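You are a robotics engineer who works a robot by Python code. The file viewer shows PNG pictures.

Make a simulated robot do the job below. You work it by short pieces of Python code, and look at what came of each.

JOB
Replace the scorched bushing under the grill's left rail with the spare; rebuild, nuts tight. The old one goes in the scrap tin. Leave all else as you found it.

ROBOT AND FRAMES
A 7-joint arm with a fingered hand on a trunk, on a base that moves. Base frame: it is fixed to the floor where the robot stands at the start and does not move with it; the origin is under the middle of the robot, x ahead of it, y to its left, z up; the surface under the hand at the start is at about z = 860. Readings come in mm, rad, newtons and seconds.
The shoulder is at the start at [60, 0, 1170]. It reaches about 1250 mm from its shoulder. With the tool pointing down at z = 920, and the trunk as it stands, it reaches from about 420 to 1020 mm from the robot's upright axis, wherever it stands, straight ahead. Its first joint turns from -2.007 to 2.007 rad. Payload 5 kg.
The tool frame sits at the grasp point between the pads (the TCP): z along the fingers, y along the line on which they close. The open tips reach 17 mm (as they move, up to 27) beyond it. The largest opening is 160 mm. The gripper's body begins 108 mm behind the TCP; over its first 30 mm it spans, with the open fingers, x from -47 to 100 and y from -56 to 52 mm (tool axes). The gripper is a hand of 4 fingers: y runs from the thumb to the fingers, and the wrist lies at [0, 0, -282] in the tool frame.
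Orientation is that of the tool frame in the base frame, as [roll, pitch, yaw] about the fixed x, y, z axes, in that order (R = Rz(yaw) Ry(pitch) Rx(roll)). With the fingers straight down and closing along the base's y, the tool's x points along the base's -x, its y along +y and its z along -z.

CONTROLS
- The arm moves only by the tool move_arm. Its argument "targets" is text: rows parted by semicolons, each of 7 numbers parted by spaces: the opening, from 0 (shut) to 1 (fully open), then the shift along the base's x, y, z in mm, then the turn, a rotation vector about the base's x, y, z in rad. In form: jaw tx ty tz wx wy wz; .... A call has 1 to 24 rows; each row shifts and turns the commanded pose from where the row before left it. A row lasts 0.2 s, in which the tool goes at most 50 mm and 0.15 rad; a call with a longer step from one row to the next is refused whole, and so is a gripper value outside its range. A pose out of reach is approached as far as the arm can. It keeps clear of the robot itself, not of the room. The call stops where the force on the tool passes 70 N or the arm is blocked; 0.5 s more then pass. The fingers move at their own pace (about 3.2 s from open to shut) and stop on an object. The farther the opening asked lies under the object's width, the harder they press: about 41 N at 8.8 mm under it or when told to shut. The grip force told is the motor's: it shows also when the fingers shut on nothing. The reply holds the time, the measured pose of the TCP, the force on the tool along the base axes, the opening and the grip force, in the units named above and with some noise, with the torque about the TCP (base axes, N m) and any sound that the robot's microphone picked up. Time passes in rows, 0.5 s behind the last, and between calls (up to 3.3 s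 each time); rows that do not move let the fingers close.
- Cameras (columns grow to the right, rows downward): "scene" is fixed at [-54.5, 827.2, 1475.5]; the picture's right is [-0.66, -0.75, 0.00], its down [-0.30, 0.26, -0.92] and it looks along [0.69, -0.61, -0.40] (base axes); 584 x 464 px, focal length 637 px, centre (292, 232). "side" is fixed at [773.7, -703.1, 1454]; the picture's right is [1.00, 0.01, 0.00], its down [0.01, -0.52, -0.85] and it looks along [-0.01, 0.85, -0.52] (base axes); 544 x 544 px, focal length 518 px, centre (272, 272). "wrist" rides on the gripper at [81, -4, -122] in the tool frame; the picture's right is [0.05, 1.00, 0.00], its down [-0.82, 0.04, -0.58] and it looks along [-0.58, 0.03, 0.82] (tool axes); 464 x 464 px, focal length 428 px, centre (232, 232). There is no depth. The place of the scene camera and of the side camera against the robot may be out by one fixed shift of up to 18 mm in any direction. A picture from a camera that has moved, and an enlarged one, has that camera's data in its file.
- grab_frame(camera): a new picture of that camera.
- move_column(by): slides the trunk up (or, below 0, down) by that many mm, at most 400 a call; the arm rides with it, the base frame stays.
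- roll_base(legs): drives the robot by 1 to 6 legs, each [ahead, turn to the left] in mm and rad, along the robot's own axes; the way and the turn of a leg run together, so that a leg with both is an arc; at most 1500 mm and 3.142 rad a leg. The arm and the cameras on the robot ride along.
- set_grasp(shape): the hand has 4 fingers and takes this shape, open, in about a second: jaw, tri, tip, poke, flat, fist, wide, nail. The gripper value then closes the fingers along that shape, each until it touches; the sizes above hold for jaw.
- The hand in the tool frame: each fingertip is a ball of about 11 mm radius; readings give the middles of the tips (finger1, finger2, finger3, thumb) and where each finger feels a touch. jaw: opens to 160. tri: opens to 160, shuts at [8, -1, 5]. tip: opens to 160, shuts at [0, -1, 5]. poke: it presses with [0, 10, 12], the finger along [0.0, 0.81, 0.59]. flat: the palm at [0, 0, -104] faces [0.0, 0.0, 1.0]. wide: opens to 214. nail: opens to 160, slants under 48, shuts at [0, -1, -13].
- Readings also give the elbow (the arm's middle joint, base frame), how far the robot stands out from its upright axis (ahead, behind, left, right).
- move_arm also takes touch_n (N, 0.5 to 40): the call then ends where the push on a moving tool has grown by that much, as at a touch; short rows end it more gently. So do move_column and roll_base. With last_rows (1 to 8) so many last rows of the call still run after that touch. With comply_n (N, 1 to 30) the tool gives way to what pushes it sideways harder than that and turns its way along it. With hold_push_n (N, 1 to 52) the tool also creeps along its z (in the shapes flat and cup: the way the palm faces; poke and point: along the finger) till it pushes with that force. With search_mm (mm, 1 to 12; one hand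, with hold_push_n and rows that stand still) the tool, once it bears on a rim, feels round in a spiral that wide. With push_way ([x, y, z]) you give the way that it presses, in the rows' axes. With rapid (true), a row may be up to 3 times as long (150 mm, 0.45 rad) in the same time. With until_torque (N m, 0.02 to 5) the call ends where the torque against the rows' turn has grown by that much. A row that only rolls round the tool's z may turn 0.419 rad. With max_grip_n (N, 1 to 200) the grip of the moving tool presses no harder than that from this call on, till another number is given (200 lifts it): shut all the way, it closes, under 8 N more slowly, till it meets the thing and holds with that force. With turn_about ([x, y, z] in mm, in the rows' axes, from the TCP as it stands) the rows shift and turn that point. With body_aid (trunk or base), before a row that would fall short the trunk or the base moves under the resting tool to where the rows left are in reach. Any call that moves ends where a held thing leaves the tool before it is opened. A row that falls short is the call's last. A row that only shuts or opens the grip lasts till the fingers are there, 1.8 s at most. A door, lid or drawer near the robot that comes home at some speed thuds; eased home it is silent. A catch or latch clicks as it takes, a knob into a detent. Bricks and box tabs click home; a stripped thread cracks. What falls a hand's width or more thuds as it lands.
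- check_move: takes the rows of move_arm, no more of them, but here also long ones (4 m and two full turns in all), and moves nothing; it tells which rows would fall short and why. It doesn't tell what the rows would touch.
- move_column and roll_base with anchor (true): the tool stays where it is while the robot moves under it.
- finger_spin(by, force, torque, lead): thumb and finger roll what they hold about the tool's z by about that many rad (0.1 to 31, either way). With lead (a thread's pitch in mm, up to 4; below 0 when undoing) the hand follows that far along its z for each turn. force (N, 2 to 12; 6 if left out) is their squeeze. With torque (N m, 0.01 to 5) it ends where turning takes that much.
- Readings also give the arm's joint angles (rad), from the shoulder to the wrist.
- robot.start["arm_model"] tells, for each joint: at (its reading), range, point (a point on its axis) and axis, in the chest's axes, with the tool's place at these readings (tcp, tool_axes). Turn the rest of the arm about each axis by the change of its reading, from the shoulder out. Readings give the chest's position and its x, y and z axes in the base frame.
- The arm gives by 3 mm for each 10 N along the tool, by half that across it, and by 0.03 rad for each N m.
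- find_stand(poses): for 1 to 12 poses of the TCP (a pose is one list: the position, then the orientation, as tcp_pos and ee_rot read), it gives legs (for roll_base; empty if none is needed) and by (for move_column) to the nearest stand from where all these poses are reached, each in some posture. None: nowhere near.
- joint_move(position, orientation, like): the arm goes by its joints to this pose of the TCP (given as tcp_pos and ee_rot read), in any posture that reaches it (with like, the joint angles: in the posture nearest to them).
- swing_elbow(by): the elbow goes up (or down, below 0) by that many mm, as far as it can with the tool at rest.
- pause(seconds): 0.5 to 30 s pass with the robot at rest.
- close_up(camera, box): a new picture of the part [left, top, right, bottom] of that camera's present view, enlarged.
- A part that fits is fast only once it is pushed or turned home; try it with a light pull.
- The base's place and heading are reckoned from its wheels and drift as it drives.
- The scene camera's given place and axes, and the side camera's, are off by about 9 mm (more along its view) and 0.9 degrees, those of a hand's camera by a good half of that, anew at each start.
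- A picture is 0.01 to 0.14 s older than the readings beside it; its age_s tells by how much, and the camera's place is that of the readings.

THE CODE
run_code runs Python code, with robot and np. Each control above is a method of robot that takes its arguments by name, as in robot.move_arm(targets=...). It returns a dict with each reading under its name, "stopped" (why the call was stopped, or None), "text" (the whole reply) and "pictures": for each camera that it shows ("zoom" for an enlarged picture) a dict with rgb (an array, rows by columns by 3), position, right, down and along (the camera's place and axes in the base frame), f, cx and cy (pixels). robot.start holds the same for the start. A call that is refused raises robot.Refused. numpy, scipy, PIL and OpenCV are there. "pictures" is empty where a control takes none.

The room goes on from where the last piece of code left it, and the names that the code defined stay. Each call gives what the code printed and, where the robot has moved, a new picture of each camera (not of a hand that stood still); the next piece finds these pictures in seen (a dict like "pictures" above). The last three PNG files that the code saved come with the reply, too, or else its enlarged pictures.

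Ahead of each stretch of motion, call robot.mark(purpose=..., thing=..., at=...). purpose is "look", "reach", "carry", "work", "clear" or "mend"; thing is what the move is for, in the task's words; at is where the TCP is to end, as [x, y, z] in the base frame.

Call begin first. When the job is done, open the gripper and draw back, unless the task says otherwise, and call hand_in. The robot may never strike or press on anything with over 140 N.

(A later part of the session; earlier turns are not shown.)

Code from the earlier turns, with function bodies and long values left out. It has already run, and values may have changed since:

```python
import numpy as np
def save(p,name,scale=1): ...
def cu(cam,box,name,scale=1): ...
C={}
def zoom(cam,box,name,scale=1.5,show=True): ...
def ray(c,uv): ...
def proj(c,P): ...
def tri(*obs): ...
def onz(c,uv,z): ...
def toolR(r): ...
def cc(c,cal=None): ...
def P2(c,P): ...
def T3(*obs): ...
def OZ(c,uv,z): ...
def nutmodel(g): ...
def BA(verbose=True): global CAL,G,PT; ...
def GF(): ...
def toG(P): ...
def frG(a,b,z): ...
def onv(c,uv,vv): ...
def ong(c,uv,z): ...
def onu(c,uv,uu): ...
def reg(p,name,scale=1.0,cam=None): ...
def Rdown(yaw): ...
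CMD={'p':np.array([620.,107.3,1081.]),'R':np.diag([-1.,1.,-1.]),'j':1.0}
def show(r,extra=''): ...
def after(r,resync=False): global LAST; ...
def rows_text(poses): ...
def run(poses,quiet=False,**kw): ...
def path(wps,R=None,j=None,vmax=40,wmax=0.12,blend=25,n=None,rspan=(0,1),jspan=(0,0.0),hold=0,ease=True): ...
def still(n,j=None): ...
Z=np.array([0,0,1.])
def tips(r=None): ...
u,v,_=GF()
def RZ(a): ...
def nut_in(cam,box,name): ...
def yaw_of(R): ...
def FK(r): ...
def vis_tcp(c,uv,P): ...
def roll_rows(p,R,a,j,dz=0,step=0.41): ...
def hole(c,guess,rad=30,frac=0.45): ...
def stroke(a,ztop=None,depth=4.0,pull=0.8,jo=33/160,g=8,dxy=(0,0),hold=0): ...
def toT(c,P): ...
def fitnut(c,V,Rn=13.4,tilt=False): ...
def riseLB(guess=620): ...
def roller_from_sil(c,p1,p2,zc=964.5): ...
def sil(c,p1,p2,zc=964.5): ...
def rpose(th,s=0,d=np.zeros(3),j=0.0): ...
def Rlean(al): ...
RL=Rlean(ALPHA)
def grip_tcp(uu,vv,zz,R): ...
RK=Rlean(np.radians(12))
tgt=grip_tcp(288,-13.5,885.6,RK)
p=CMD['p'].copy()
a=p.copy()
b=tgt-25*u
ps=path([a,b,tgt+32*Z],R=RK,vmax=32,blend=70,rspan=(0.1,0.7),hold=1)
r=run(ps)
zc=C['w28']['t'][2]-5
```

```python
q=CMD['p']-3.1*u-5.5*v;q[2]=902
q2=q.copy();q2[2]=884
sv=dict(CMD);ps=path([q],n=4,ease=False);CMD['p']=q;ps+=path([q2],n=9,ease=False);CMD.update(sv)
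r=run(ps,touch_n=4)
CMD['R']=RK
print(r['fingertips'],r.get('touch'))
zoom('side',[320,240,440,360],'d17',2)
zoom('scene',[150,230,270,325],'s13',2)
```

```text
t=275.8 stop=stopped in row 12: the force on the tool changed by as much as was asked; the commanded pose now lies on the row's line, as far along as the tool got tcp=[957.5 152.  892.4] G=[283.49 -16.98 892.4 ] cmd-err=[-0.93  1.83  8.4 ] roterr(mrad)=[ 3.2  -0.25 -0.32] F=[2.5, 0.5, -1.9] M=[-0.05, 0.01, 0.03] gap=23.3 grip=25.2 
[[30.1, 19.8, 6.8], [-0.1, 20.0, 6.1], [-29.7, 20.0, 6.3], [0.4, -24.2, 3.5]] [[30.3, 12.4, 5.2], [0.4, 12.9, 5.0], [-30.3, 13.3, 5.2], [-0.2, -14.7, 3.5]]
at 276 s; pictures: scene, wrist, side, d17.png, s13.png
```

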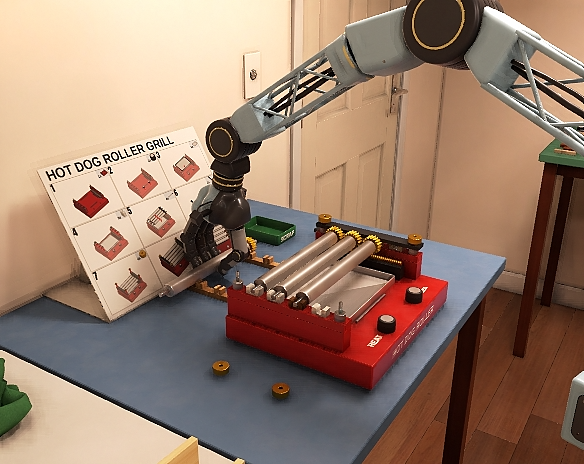

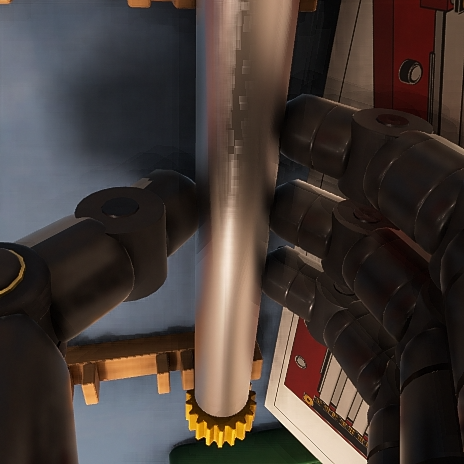

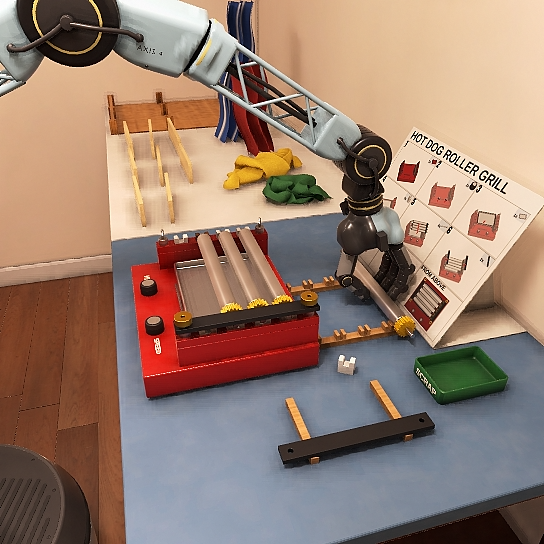

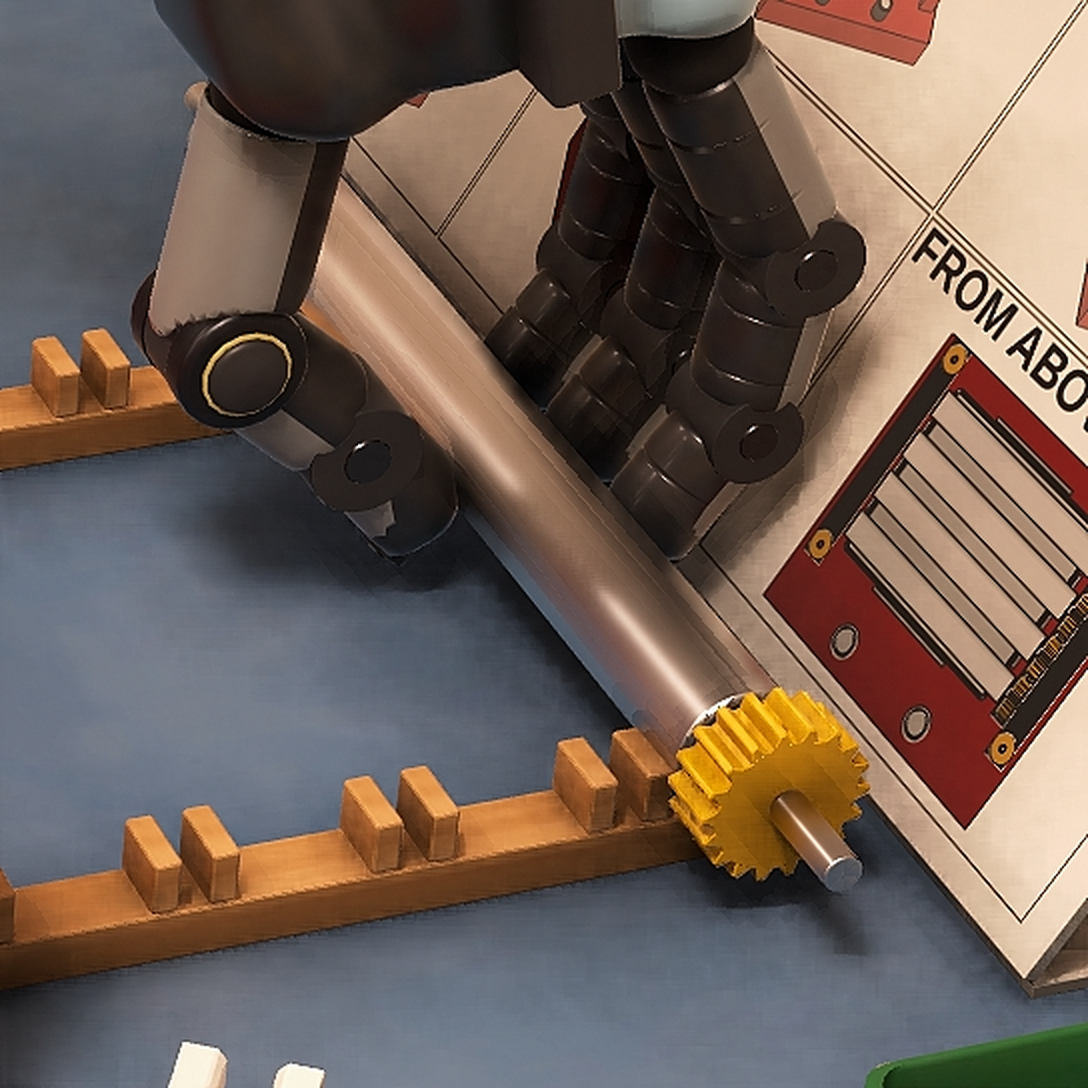

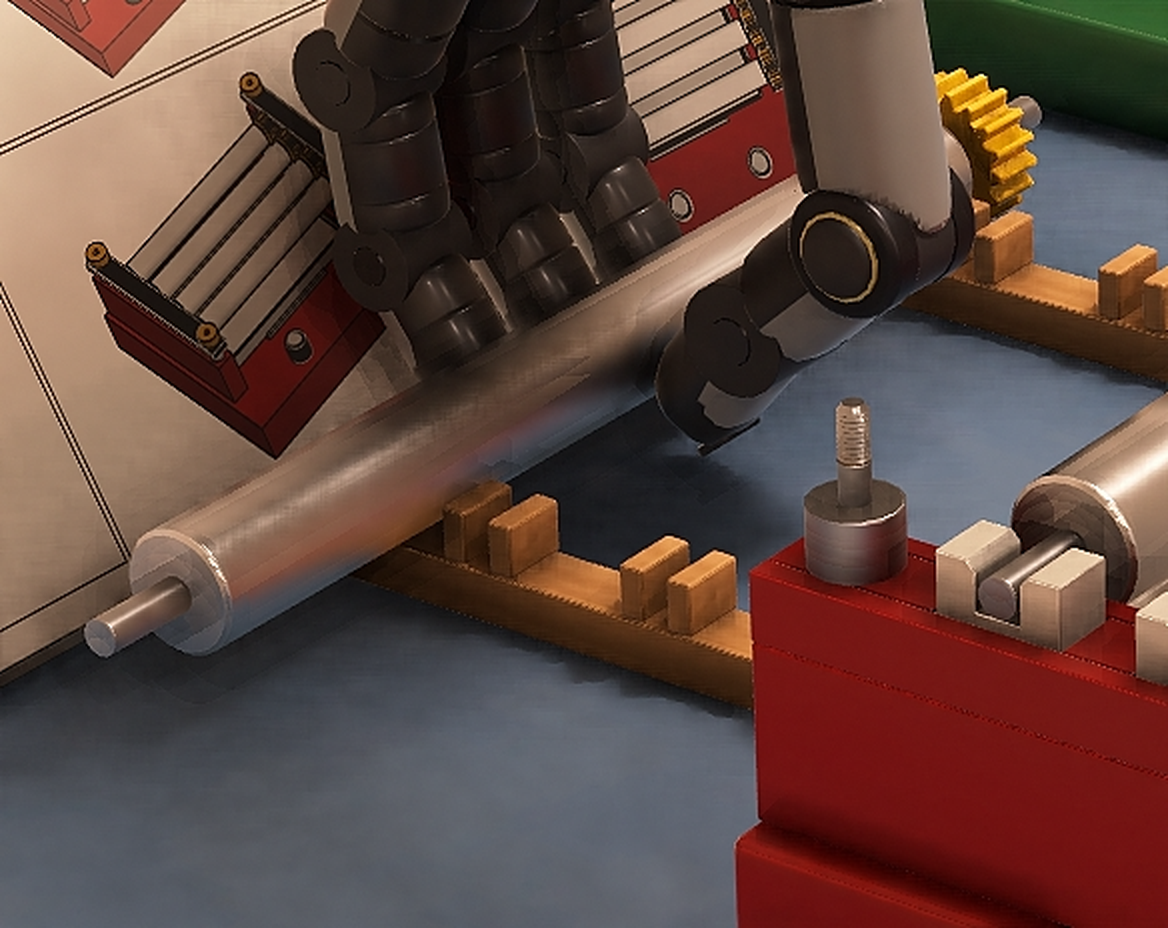

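```python
p=CMD['p']+0.9*u
r=run([(p-0.8*Z,RK,0.0),(p-1.6*Z,RK,0.0),(p-2.4*Z,RK,0.0),(p-2.4*Z,RK,0.0),(p-2.4*Z,RK,0.0)])
print(r.get('mean force'))
R1PARK=(CMD['p'].copy(),RK.copy())
zoom('wrist',[0,0,464,464],'wR1park',2,show=False)
if r['mean force'][2]>-1.6:
    robot.mark(purpose='clear',thing="front roller",at=(CMD['p']-45*RK[:,2]).round(1).tolist())
    p=CMD['p'].copy()
    r=run([(p,RK,35/160),(p-4*RK[:,2],RK,35/160),(p-14*RK[:,2],RK,35/160),(p-35*RK[:,2],RK,35/160)])
zoom('side',[320,240,440,360],'d17',2)
```

```text
t=276.8 stop=None tcp=[959.8 151.8 888.1] G=[285.64 -17.83 888.1 ] cmd-err=[ 1.44 -0.46 -1.9 ] roterr(mrad)=[ 2.82 -2.45 -0.32] F=[1.5, 1.6, 0.2] M=[-0.04, -0.03, 0.01] gap=23.3 grip=24.6 
[2.18, 1.28, -0.23]
t=278.8 stop=None tcp=[950.5 150.  923.7] G=[276.21 -16.89 923.7 ] cmd-err=[-0.89 -0.17 -0.54] roterr(mrad)=[ 3.39 -4.37 -1.33] F=[0.8, -0.3, 0.2] M=[0.03, -0.02, 0.0] gap=34.9 grip=0.1
at 279 s; pictures: scene, wrist, side, d17.png
```

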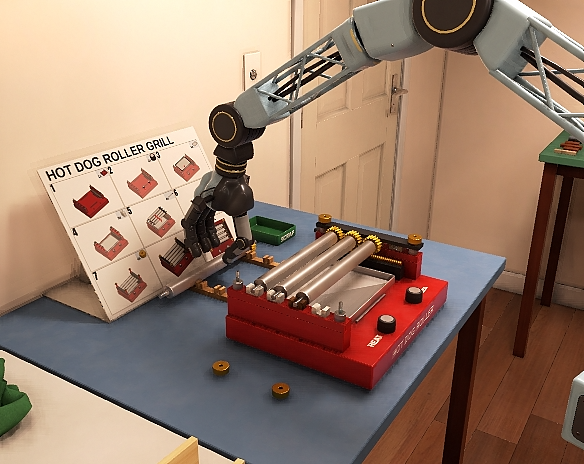

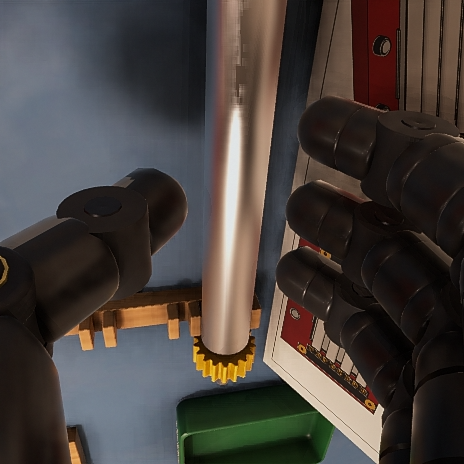

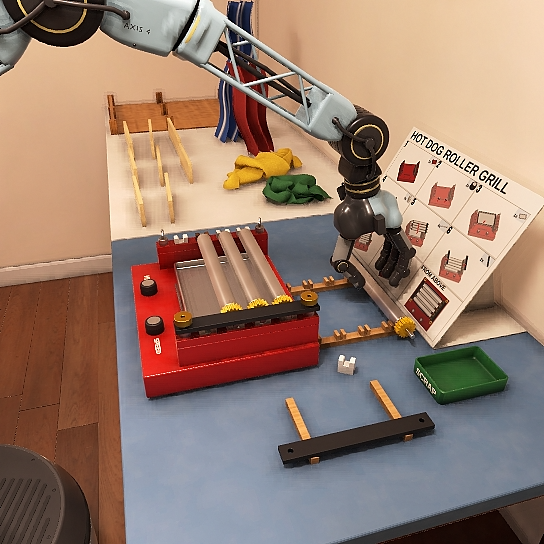

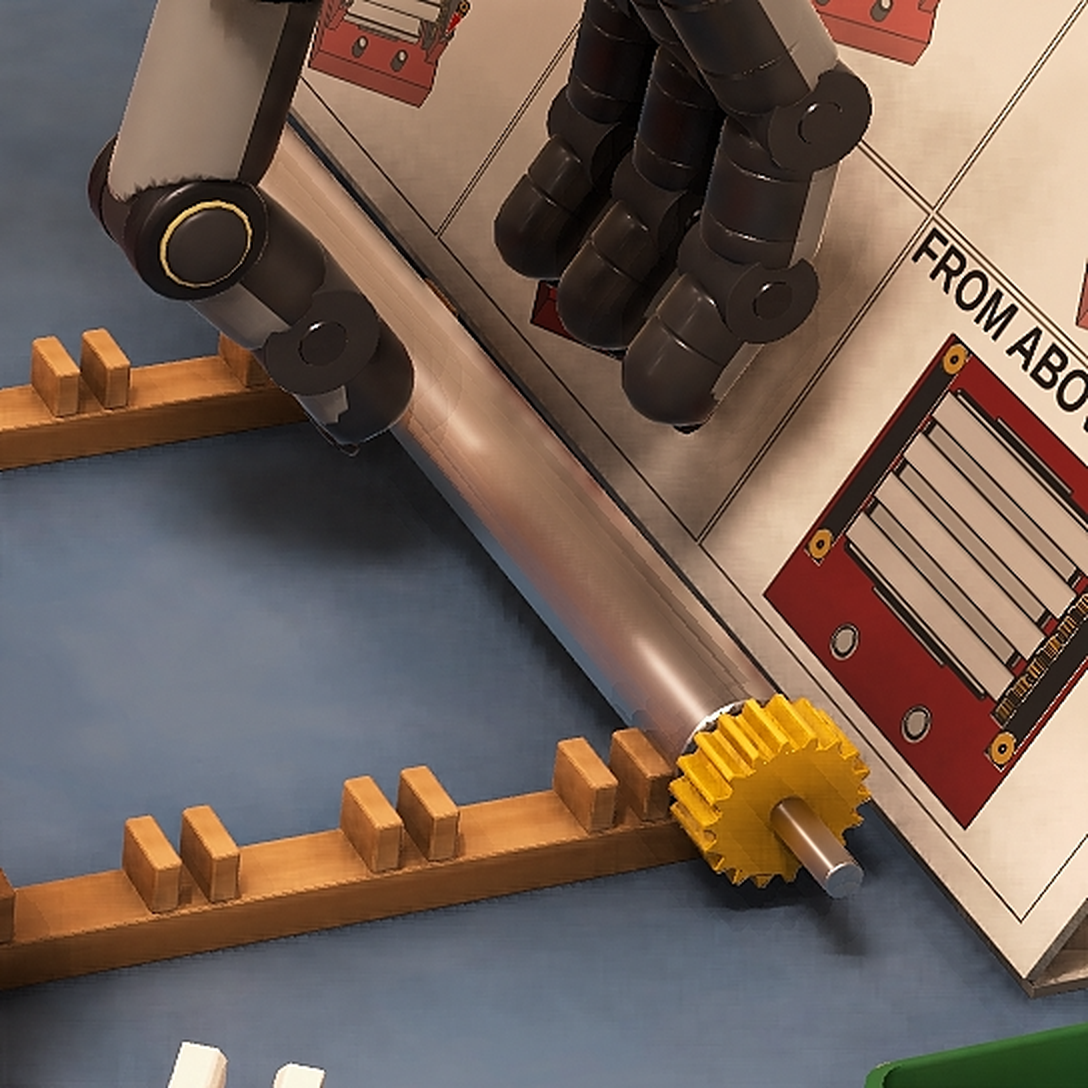

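```python
g2=grip_tcp(-21.1,-8.5,964.6,RL)+0.6*Z
pre=g2-26*RL[:,2]
robot.mark(purpose='reach',thing="roller over the scorched bushing",at=g2.round(1).tolist())
p=CMD['p'].copy();a=p-28*u;a[2]=1040;b=g2-85*RL[:,2]
ps=path([a,b,pre],R=RL,j=34/160,vmax=36,blend=55,rspan=(0.3,0.8),hold=1)
print(len(ps),[toG(q[0]).round(0).tolist() for q in ps])
r=run(ps)
zoom('wrist',[0,0,464,464],'w29',2)
```

```text
16 [[274.0, -17.0, 938.0], [267.0, -17.0, 964.0], [259.0, -17.0, 998.0], [240.0, -17.0, 1026.0], [209.0, -16.0, 1039.0], [174.0, -15.0, 1041.0], [140.0, -14.0, 1041.0], [105.0, -13.0, 1041.0], [71.0, -12.0, 1042.0], [37.0, -11.0, 1042.0], [2.0, -10.0, 1042.0], [-32.0, -9.0, 1041.0], [-53.0, -9.0, 1022.0], [-42.0, -8.0, 1001.0], [-37.0, -8.0, 992.0], [-37.0, -8.0, 992.0]]
t=282.2 stop=None tcp=[650.6  65.9 992.9] G=[-35.21 -11.56 992.9 ] cmd-err=[ 2.21 -2.54  0.85] roterr(mrad)=[-3.26 -3.05 -1.32] F=[-0.3, 0.2, 0.0] M=[-0.01, 0.03, 0.02] gap=34.2 grip=0.1
at 282 s; pictures: scene, wrist, side, w29.png
```

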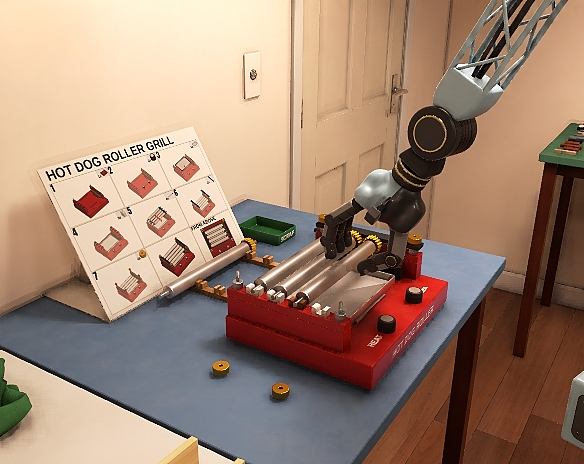

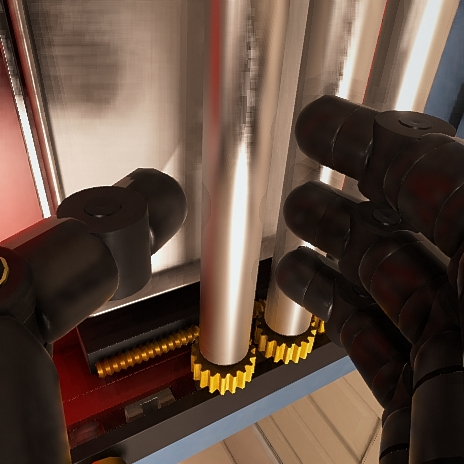

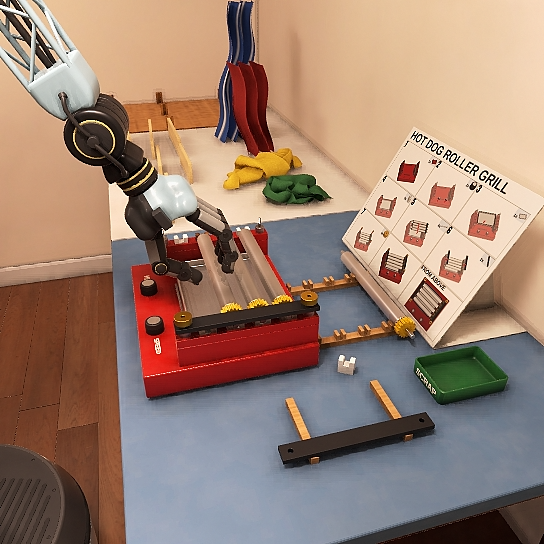

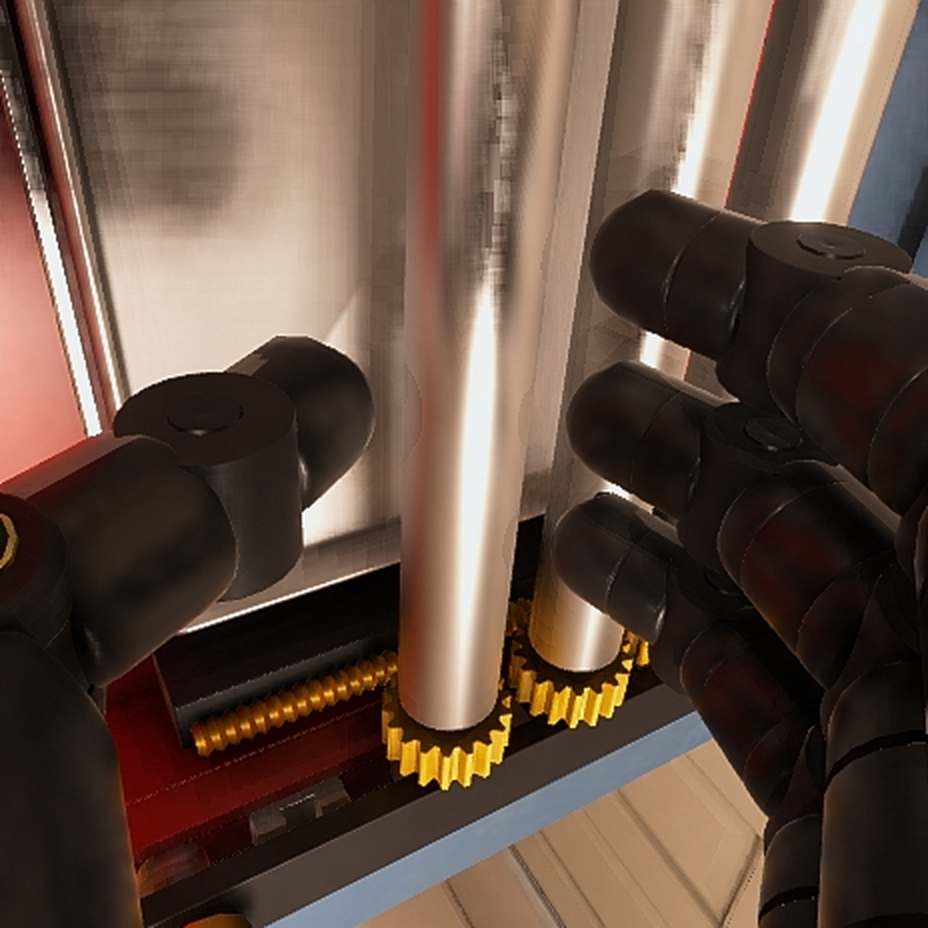

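```python
r=run(path([g2-0.6*RL[:,1]],n=7,ease=False,j=31/160),touch_n=3)
CMD['R']=RL
p=CMD['p']+0.4*RL[:,1]
r=run([(p,RL,0.0)]*5,max_grip_n=25)
print(r['fingertips'],r.get('touch'),r.get('mean force'))
zoom('wrist',[0,0,464,464],'wR2seat',2,show=False)
T0=CMD['p'].copy();RR0=RL;AP=frG(-21.1,-156.6,964.7)
robot.mark(purpose='work',thing="roller over the scorched bushing",at=rpose(0.076,25)[0].round(1).tolist())
r=run([rpose(t) for t in(0.008,0.018,0.03,0.042,0.054,0.066,0.076,0.076,0.076)],touch_n=8)
print(r.get('touch'),r.get('mean force'))
zoom('scene',[255,255,345,326],'s12',2)
zoom('side',[195,285,265,355],'d16',2)
```

```text
t=284.4 stop=stopped in row 7: the force on the tool changed by as much as was asked; the commanded pose now lies on the row's line, as far along as the tool got tcp=[659.9  71.8 971. ] G=[-24.61  -8.57 971.  ] cmd-err=[-0.45 -0.21  1.77] roterr(mrad)=[-3.26 -3.05 -1.32] F=[-1.1, -0.7, 1.2] M=[0.04, -0.04, 0.03] gap=31.5 grip=0.1 
t=286.3 stop=None tcp=[660.7  70.5 967.5] G=[-24.22 -10.05 967.5 ] cmd-err=[ 0.47 -1.4  -3.7 ] roterr(mrad)=[-3.26 -3.05 -1.32] F=[0.0, 0.4, 0.3] M=[0.01, 0.01, 0.0] gap=23.0 grip=24.9 
[[30.3, 21.0, 6.0], [0.2, 20.9, 6.4], [-30.1, 22.2, 5.6], [0.1, -22.9, 3.6]] [[30.2, 13.3, 4.9], [-0.4, 13.9, 6.3], [-29.9, 13.4, 4.7], [0.4, -13.3, 4.4]] [0.55, 0.56, 0.13]
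t=288.6 stop=None tcp=[661.3  68.8 979.2] G=[-24.13 -11.85 979.2 ] cmd-err=[ 0.8  -2.22 -3.22] roterr(mrad)=[-2.59 -1.81  1.6 ] F=[-0.2, 1.3, -1.9] M=[-0.03, 0.0, 0.0] gap=22.9 grip=24.7 
[[29.9, 13.4, 5.3], [0.6, 12.6, 5.8], [-30.0, 13.4, 4.7], [0.1, -11.9, 3.8]] [-0.57, 0.92, -1.69]
at 289 s; pictures: scene, wrist, side, s12.png, d16.png
```

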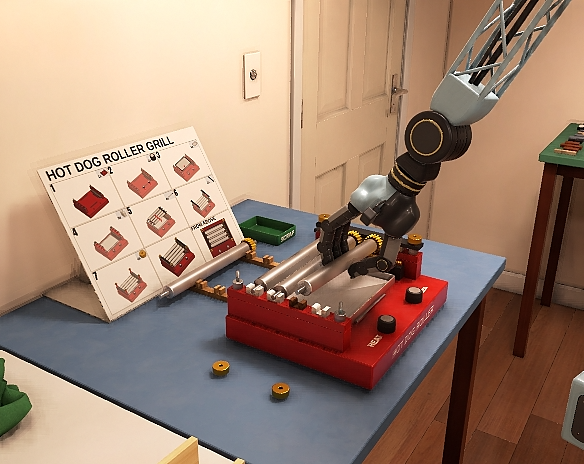

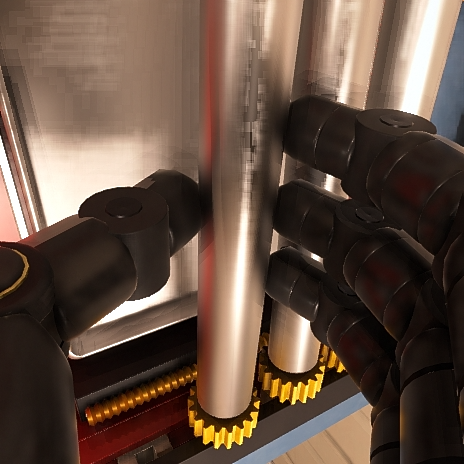

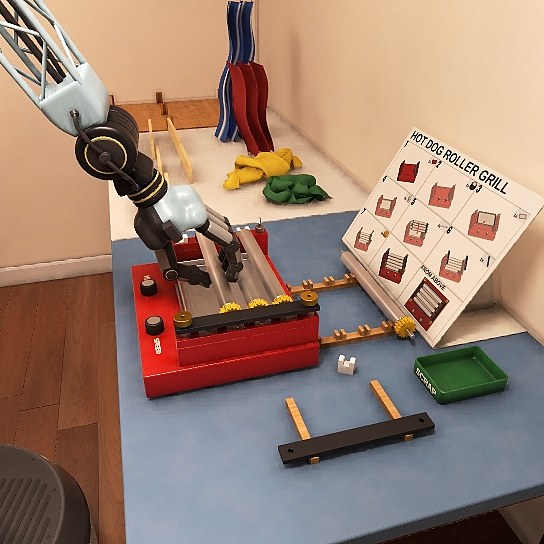

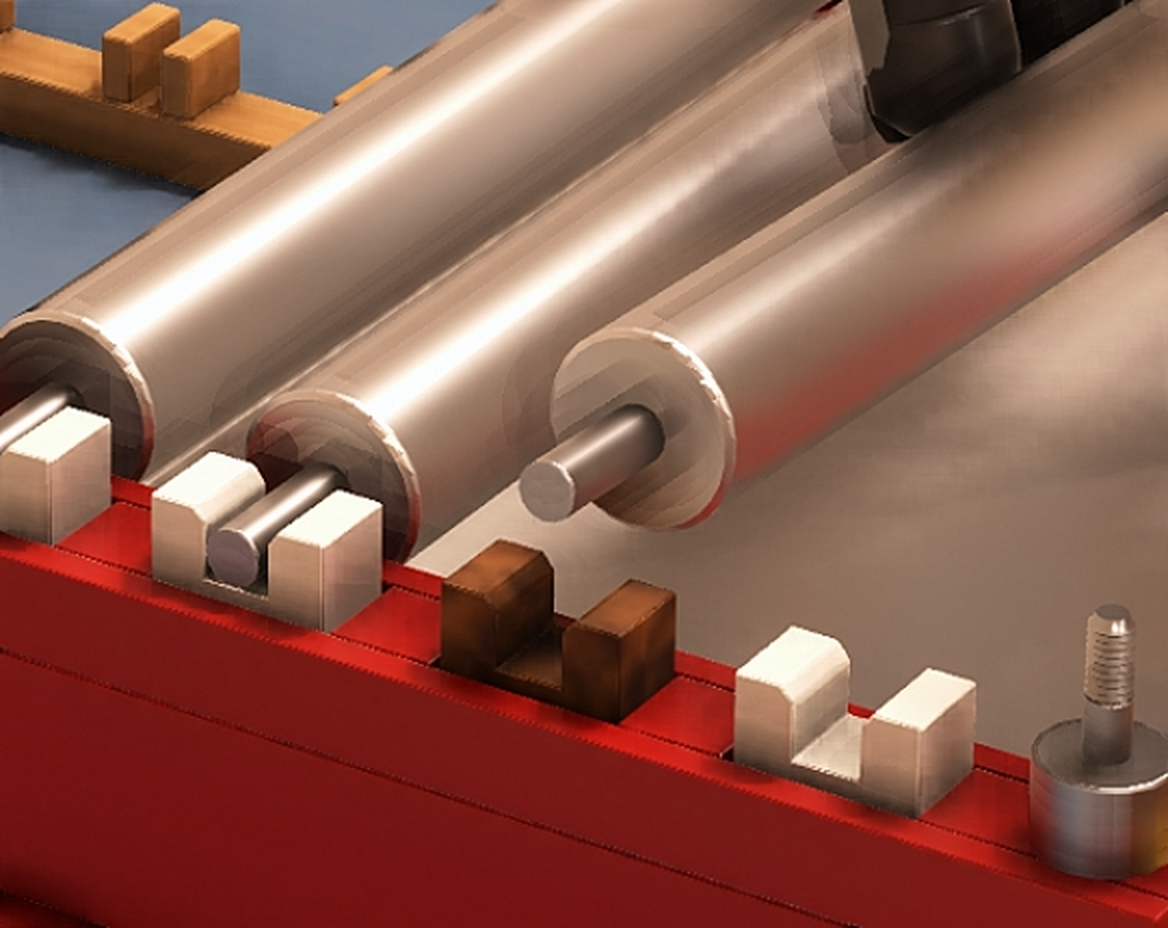

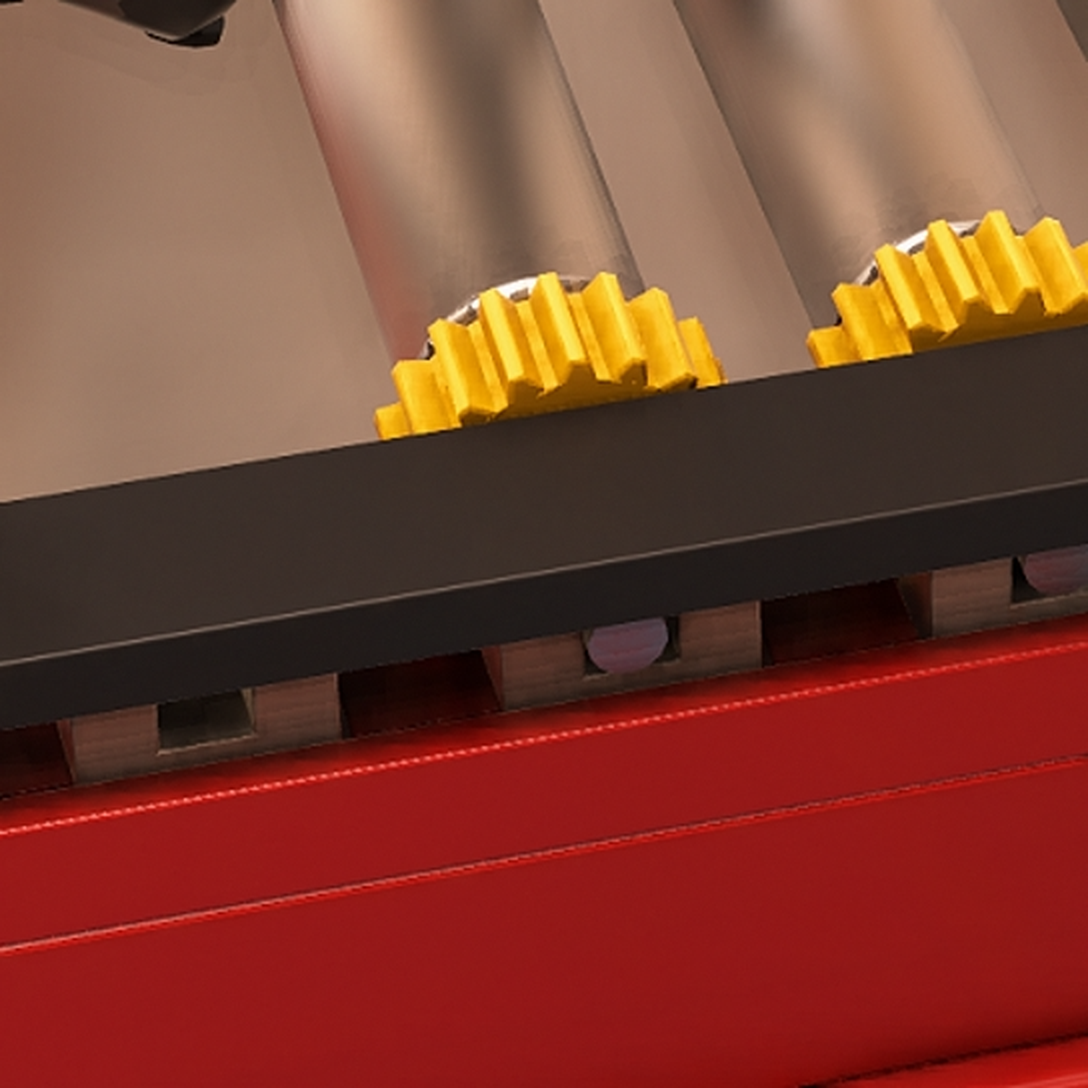

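```python
print(onv('s12',(546,491),156.0))
dd=0.8*Z
r=run([rpose(0.079,0,dd)]+[rpose(0.079,s,dd) for s in(3,7,11,15,19,23,25,25,25)],touch_n=8)
print(r.get('touch'),r.get('mean force'))
R2OUT=(CMD['p'].copy(),CMD['R'].copy())
zoom('scene',[335,215,405,271],'sR2out',2)
zoom('side',[195,275,265,345],'dR2out',2)
zoom('wrist',[130,330,290,464],'wR2out',2.3)
zoom('scene',[255,255,345,326],'sR2outL',2,show=False)
```

```text
[-23.05 156.   987.18]
t=290.8 stop=None tcp=[654.3  92.9 983.4] G=[-23.93  13.25 983.4 ] cmd-err=[ 0.93 -1.94 -2.23] roterr(mrad)=[-5.46 -2.67  1.6 ] F=[0.1, -0.1, -2.8] M=[0.0, 0.0, 0.02] gap=22.9 grip=25.1 
[[29.6, 12.8, 5.2], [0.2, 13.1, 5.6], [-30.6, 13.2, 4.3], [0.2, -12.6, 4.8]] [-0.04, 0.07, -2.21]
at 291 s; pictures: scene, wrist, side, sR2out.png, dR2out.png, wR2out.png
```

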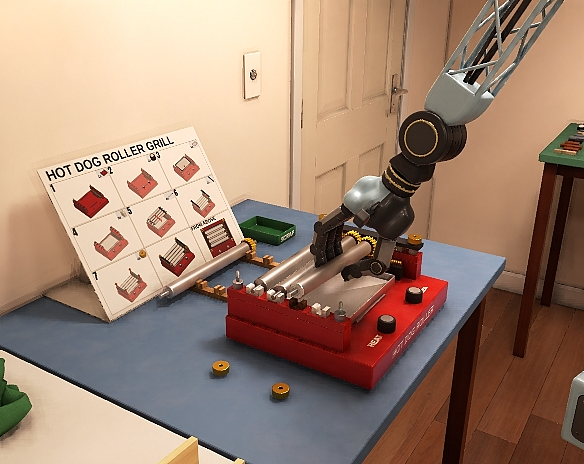

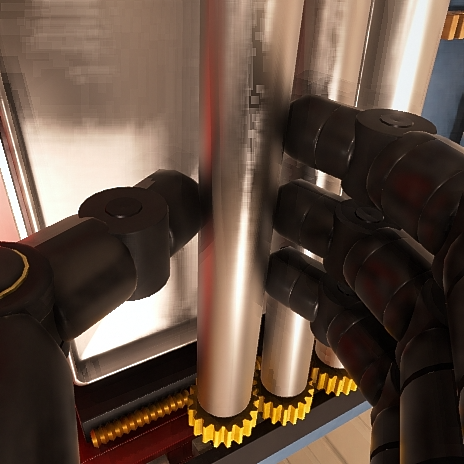

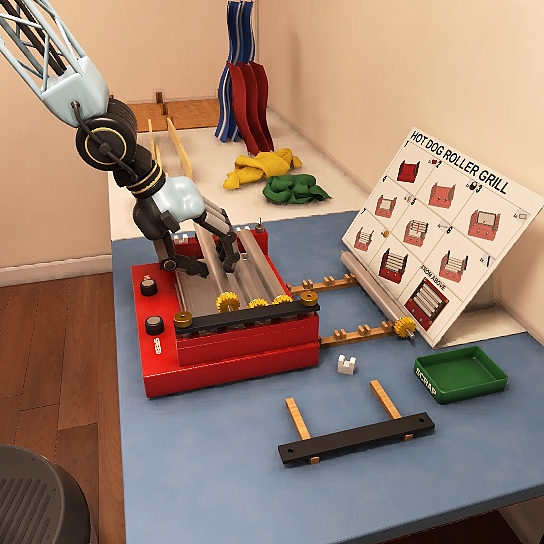

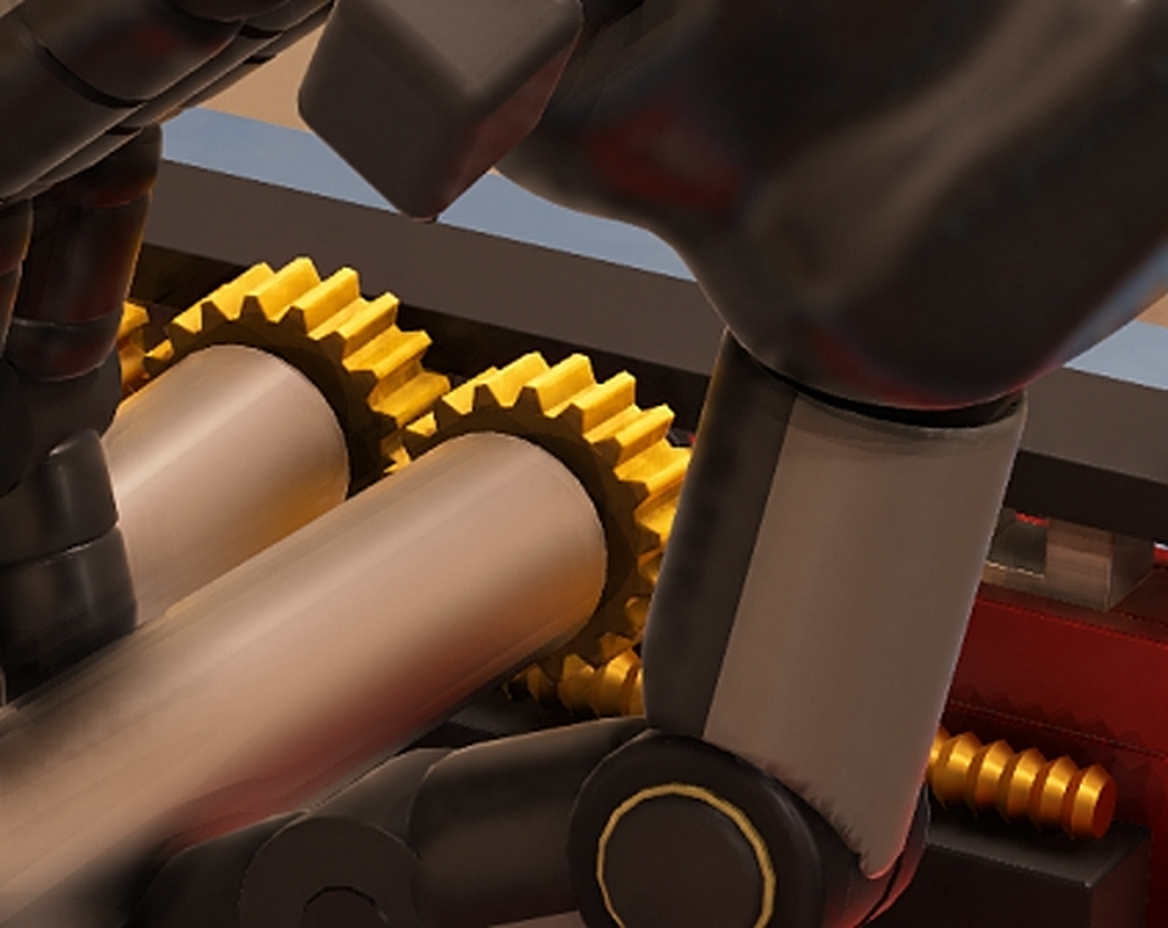

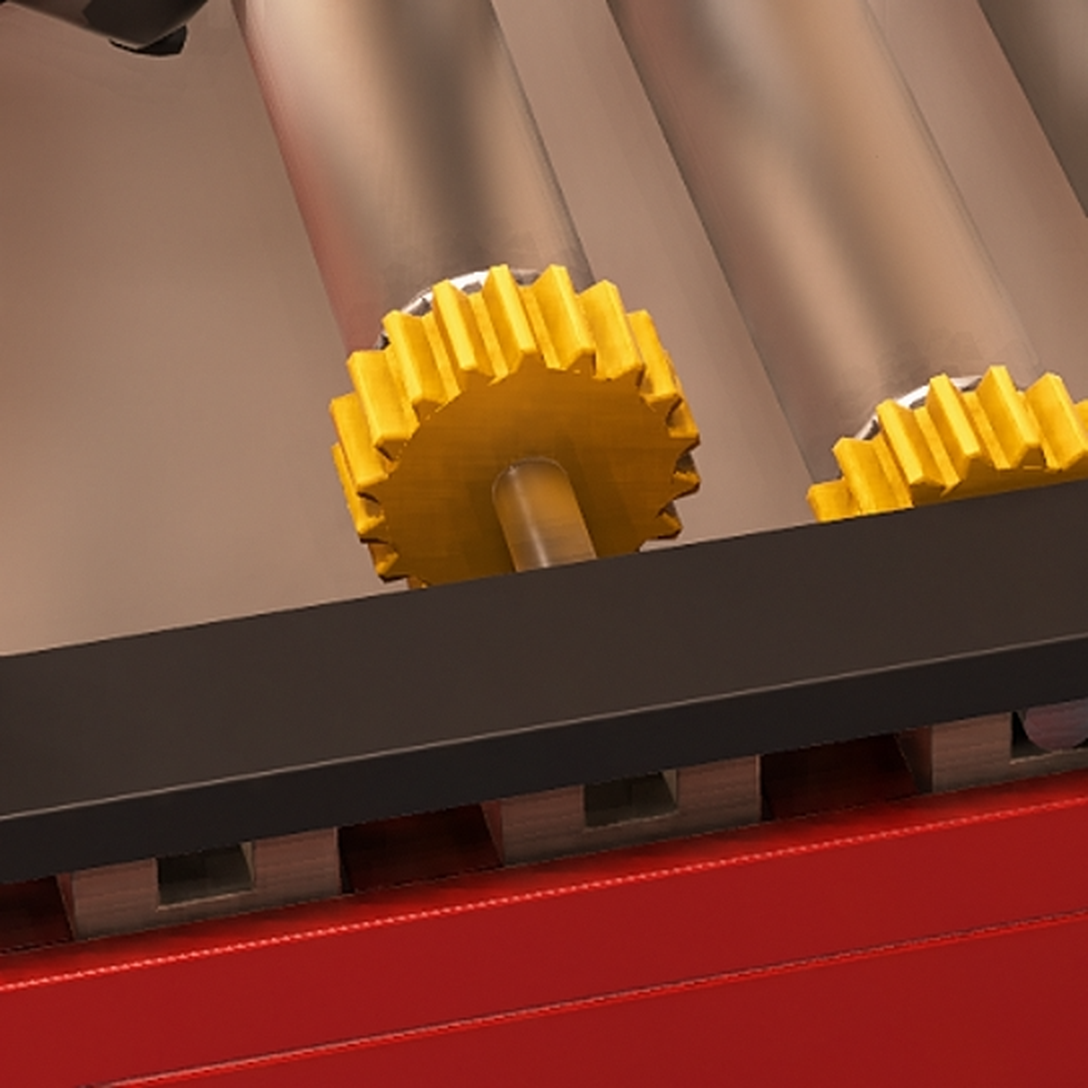

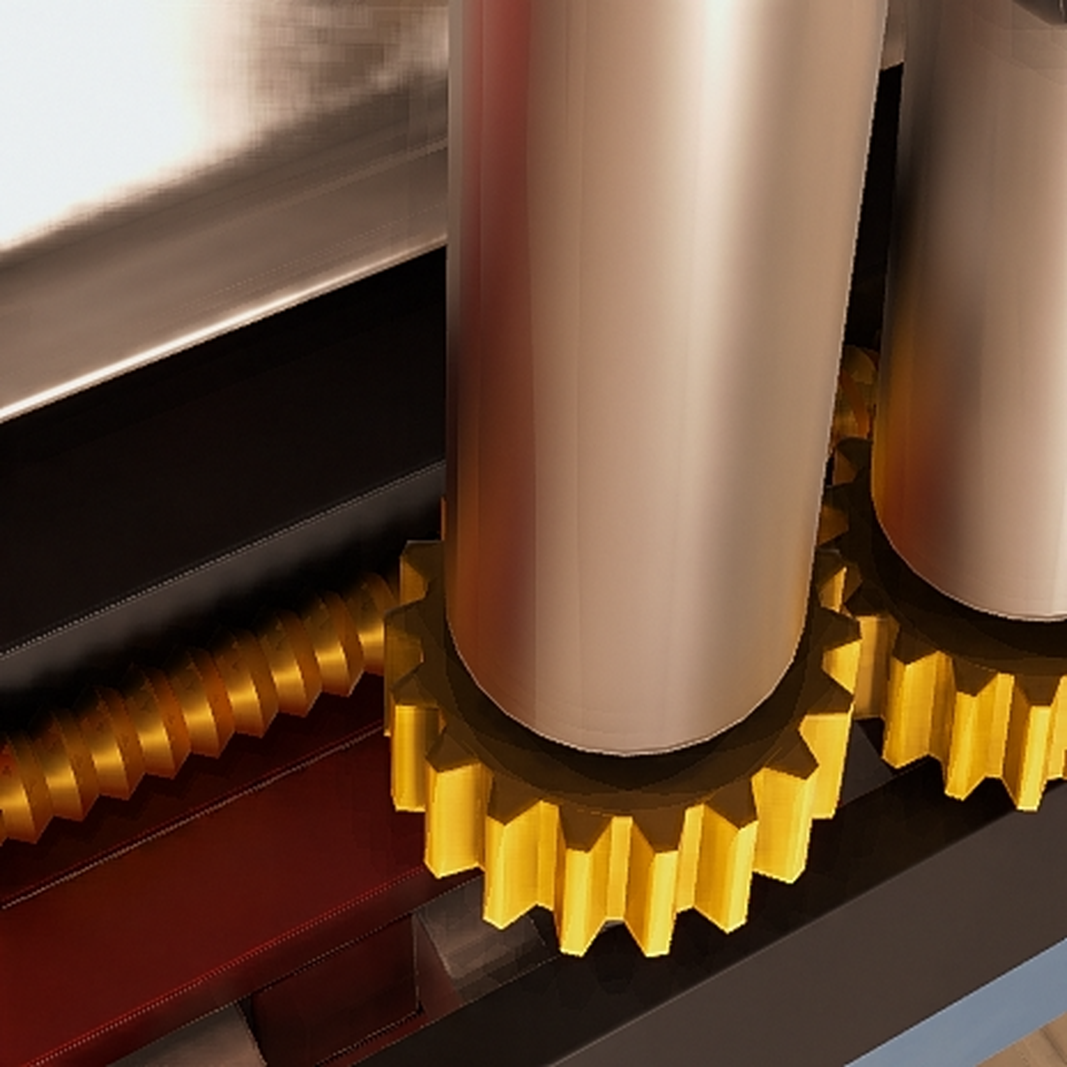

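```python
OFFL=[]
def rebase(n=3):
    """shift my book-keeping so that it matches the mean of the last readings"""
    pass
CMD['p']=CMD['p']+np.array([0.8,-1.8,-2.4]);R2OUT=(CMD['p'].copy(),CMD['R'].copy())
R0K=Rlean(0.0)
tgt=grip_tcp(195.0,-17.5,885.6,R0K)
robot.mark(purpose='carry',thing="roller over the scorched bushing",at=tgt.round(1).tolist())
p=CMD['p'].copy()
r=run(path([p+26*Z+2*v],n=6,ease=False),touch_n=6)
assert r['stopped'] is None
p=CMD['p'].copy();a=p.copy();a[2]=1055;b=tgt.copy();b[2]=1055
ps=path([a,b,tgt+22*Z],R=R0K,vmax=32,blend=60,rspan=(0.1,0.6),hold=1);print(len(ps))
print([toG(q[0]).round(0).tolist() for q in ps])
r=run(ps)
zoom('side',[300,240,420,360],'d18',2)
zoom('wrist',[0,0,464,464],'w30',2)
```

```text
t=292.5 stop=None tcp=[ 653.6   93.6 1008.4] G=[ -24.4    14.12 1008.4 ] cmd-err=[ 0.   -1.36 -0.83] roterr(mrad)=[-3.26 -3.05 -1.47] F=[-0.3, 0.5, -2.4] M=[-0.06, 0.03, -0.02] gap=22.9 grip=25.1 
15
[[-24.0, 15.0, 1021.0], [-18.0, 15.0, 1044.0], [10.0, 10.0, 1054.0], [41.0, 6.0, 1055.0], [71.0, 1.0, 1055.0], [101.0, -3.0, 1055.0], [131.0, -8.0, 1055.0], [161.0, -12.0, 1051.0], [185.0, -16.0, 1033.0], [195.0, -17.0, 1005.0], [195.0, -17.0, 974.0], [195.0, -17.0, 943.0], [195.0, -17.0, 922.0], [195.0, -17.0, 913.0], [195.0, -17.0, 913.0]]
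t=295.6 stop=None tcp=[872.7 124.8 911.8] G=[194.45 -18.75 911.8 ] cmd-err=[-0.17 -1.36 -0.8 ] roterr(mrad)=[-2.38  0.94  7.68] F=[0.1, 0.4, -2.1] M=[-0.01, 0.02, 0.0] gap=23.0 grip=24.8
at 296 s; pictures: scene, wrist, side, d18.png, w30.png
```

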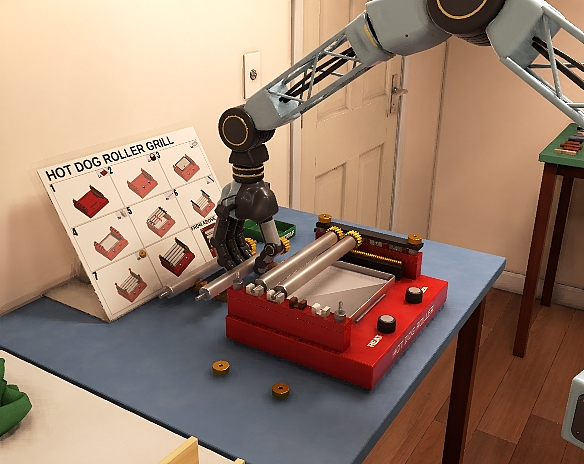

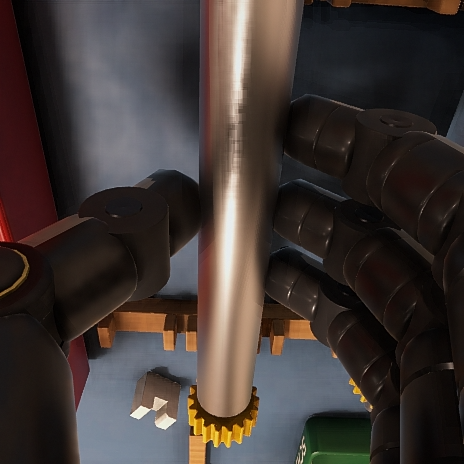

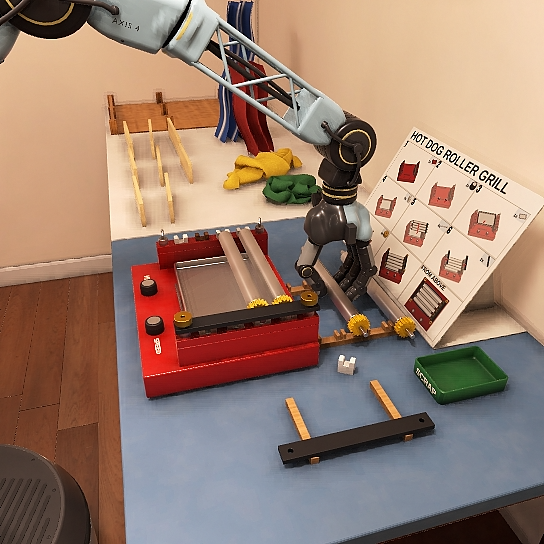

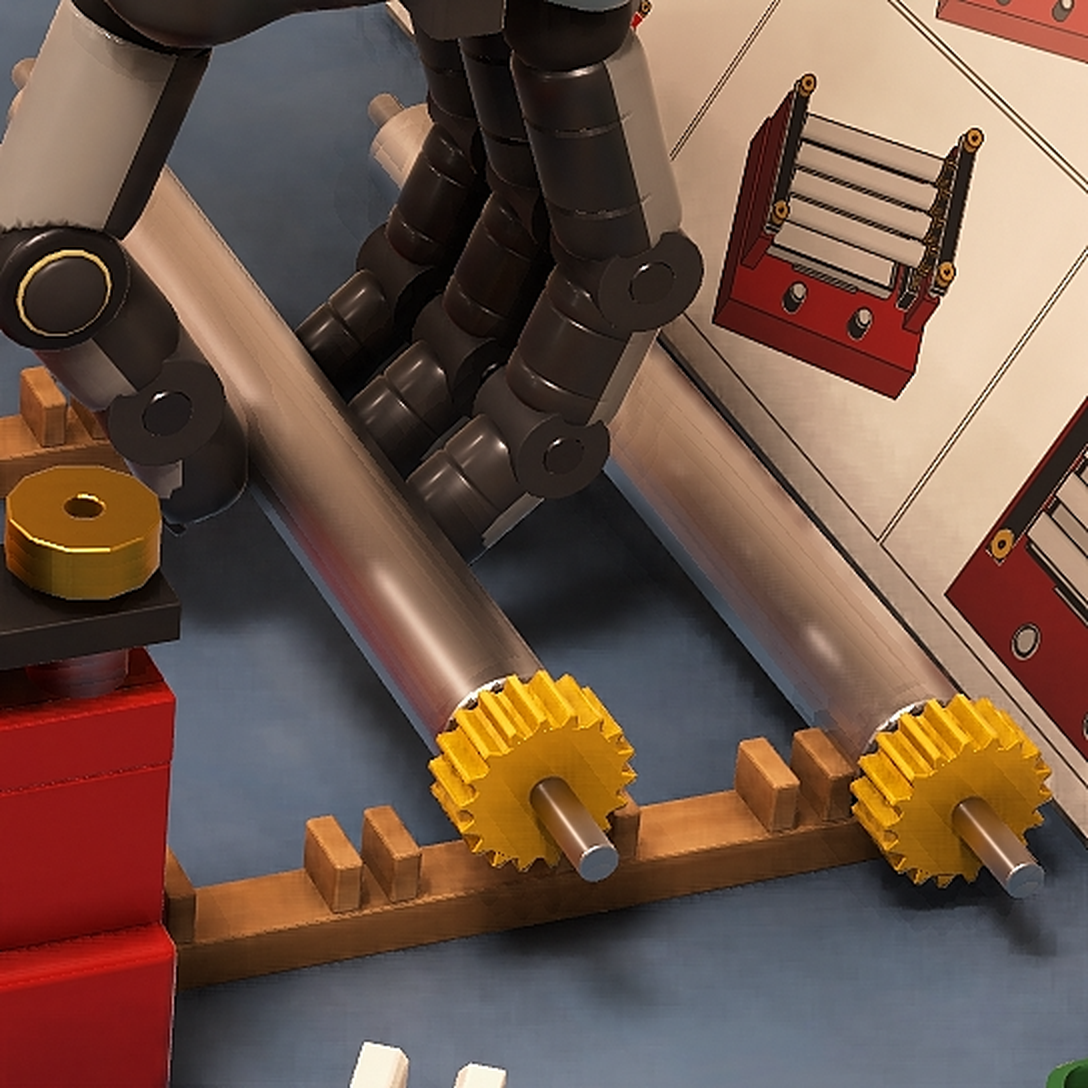

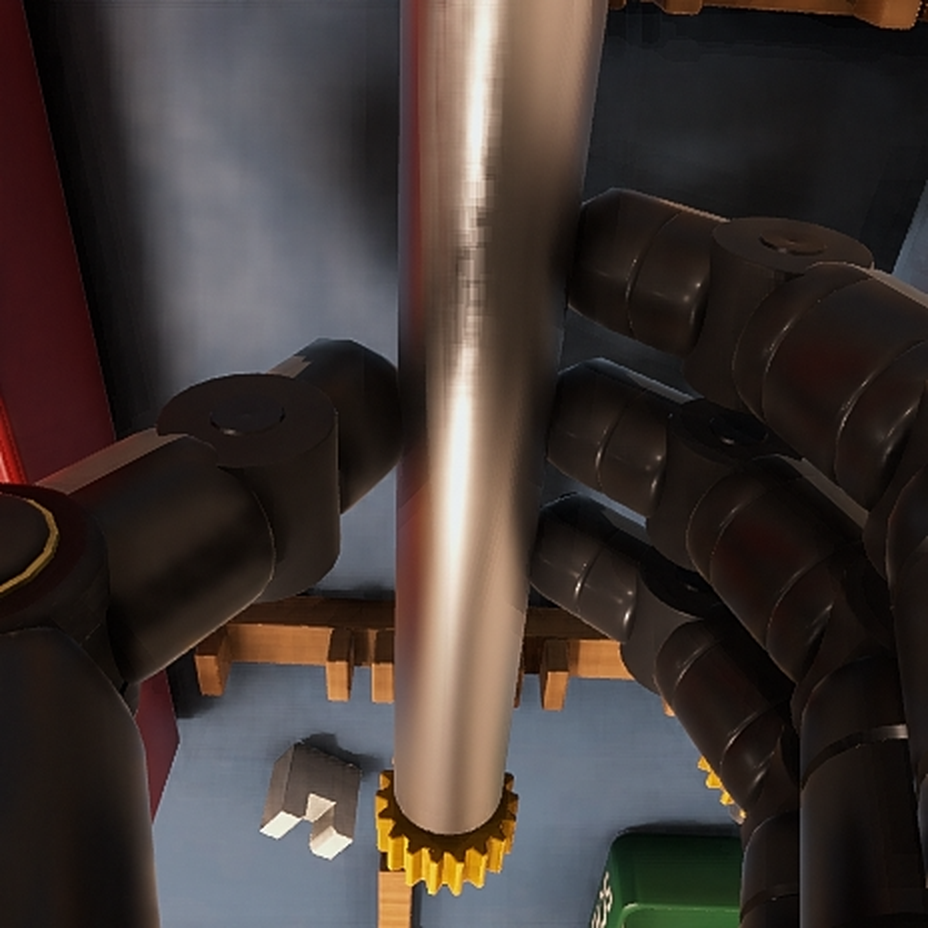

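```python
print('t',toG(C['w30']['t']))
a=ong('w30',(338,683),883.7);b=ong('w30',(552,692),883.7);print(a,b,(a+b)/2)
zc=C['w30']['t'][2]-5
print(sil('w30',(400,50),(602,50),zc),sil('w30',(395,750),(509,750),zc))
print('tooth',ong('w30',(445,893),zc+18))
zoom('wrist',[115,355,195,435],'wSpare',2)
zoom('side',[322,340,372,390],'dSpare',2)
```

```text
t [194.92 -18.58 911.1 ]
[ 165.66 -118.78  883.7 ] [ 222.8  -118.45  883.7 ] [ 194.23 -118.62  883.7 ]
[194.58  40.77  13.76] [ 196.1  -114.56   13.71]
tooth [ 196.5  -146.93  924.1 ]
at 296 s; pictures: wSpare.png, dSpare.png
```

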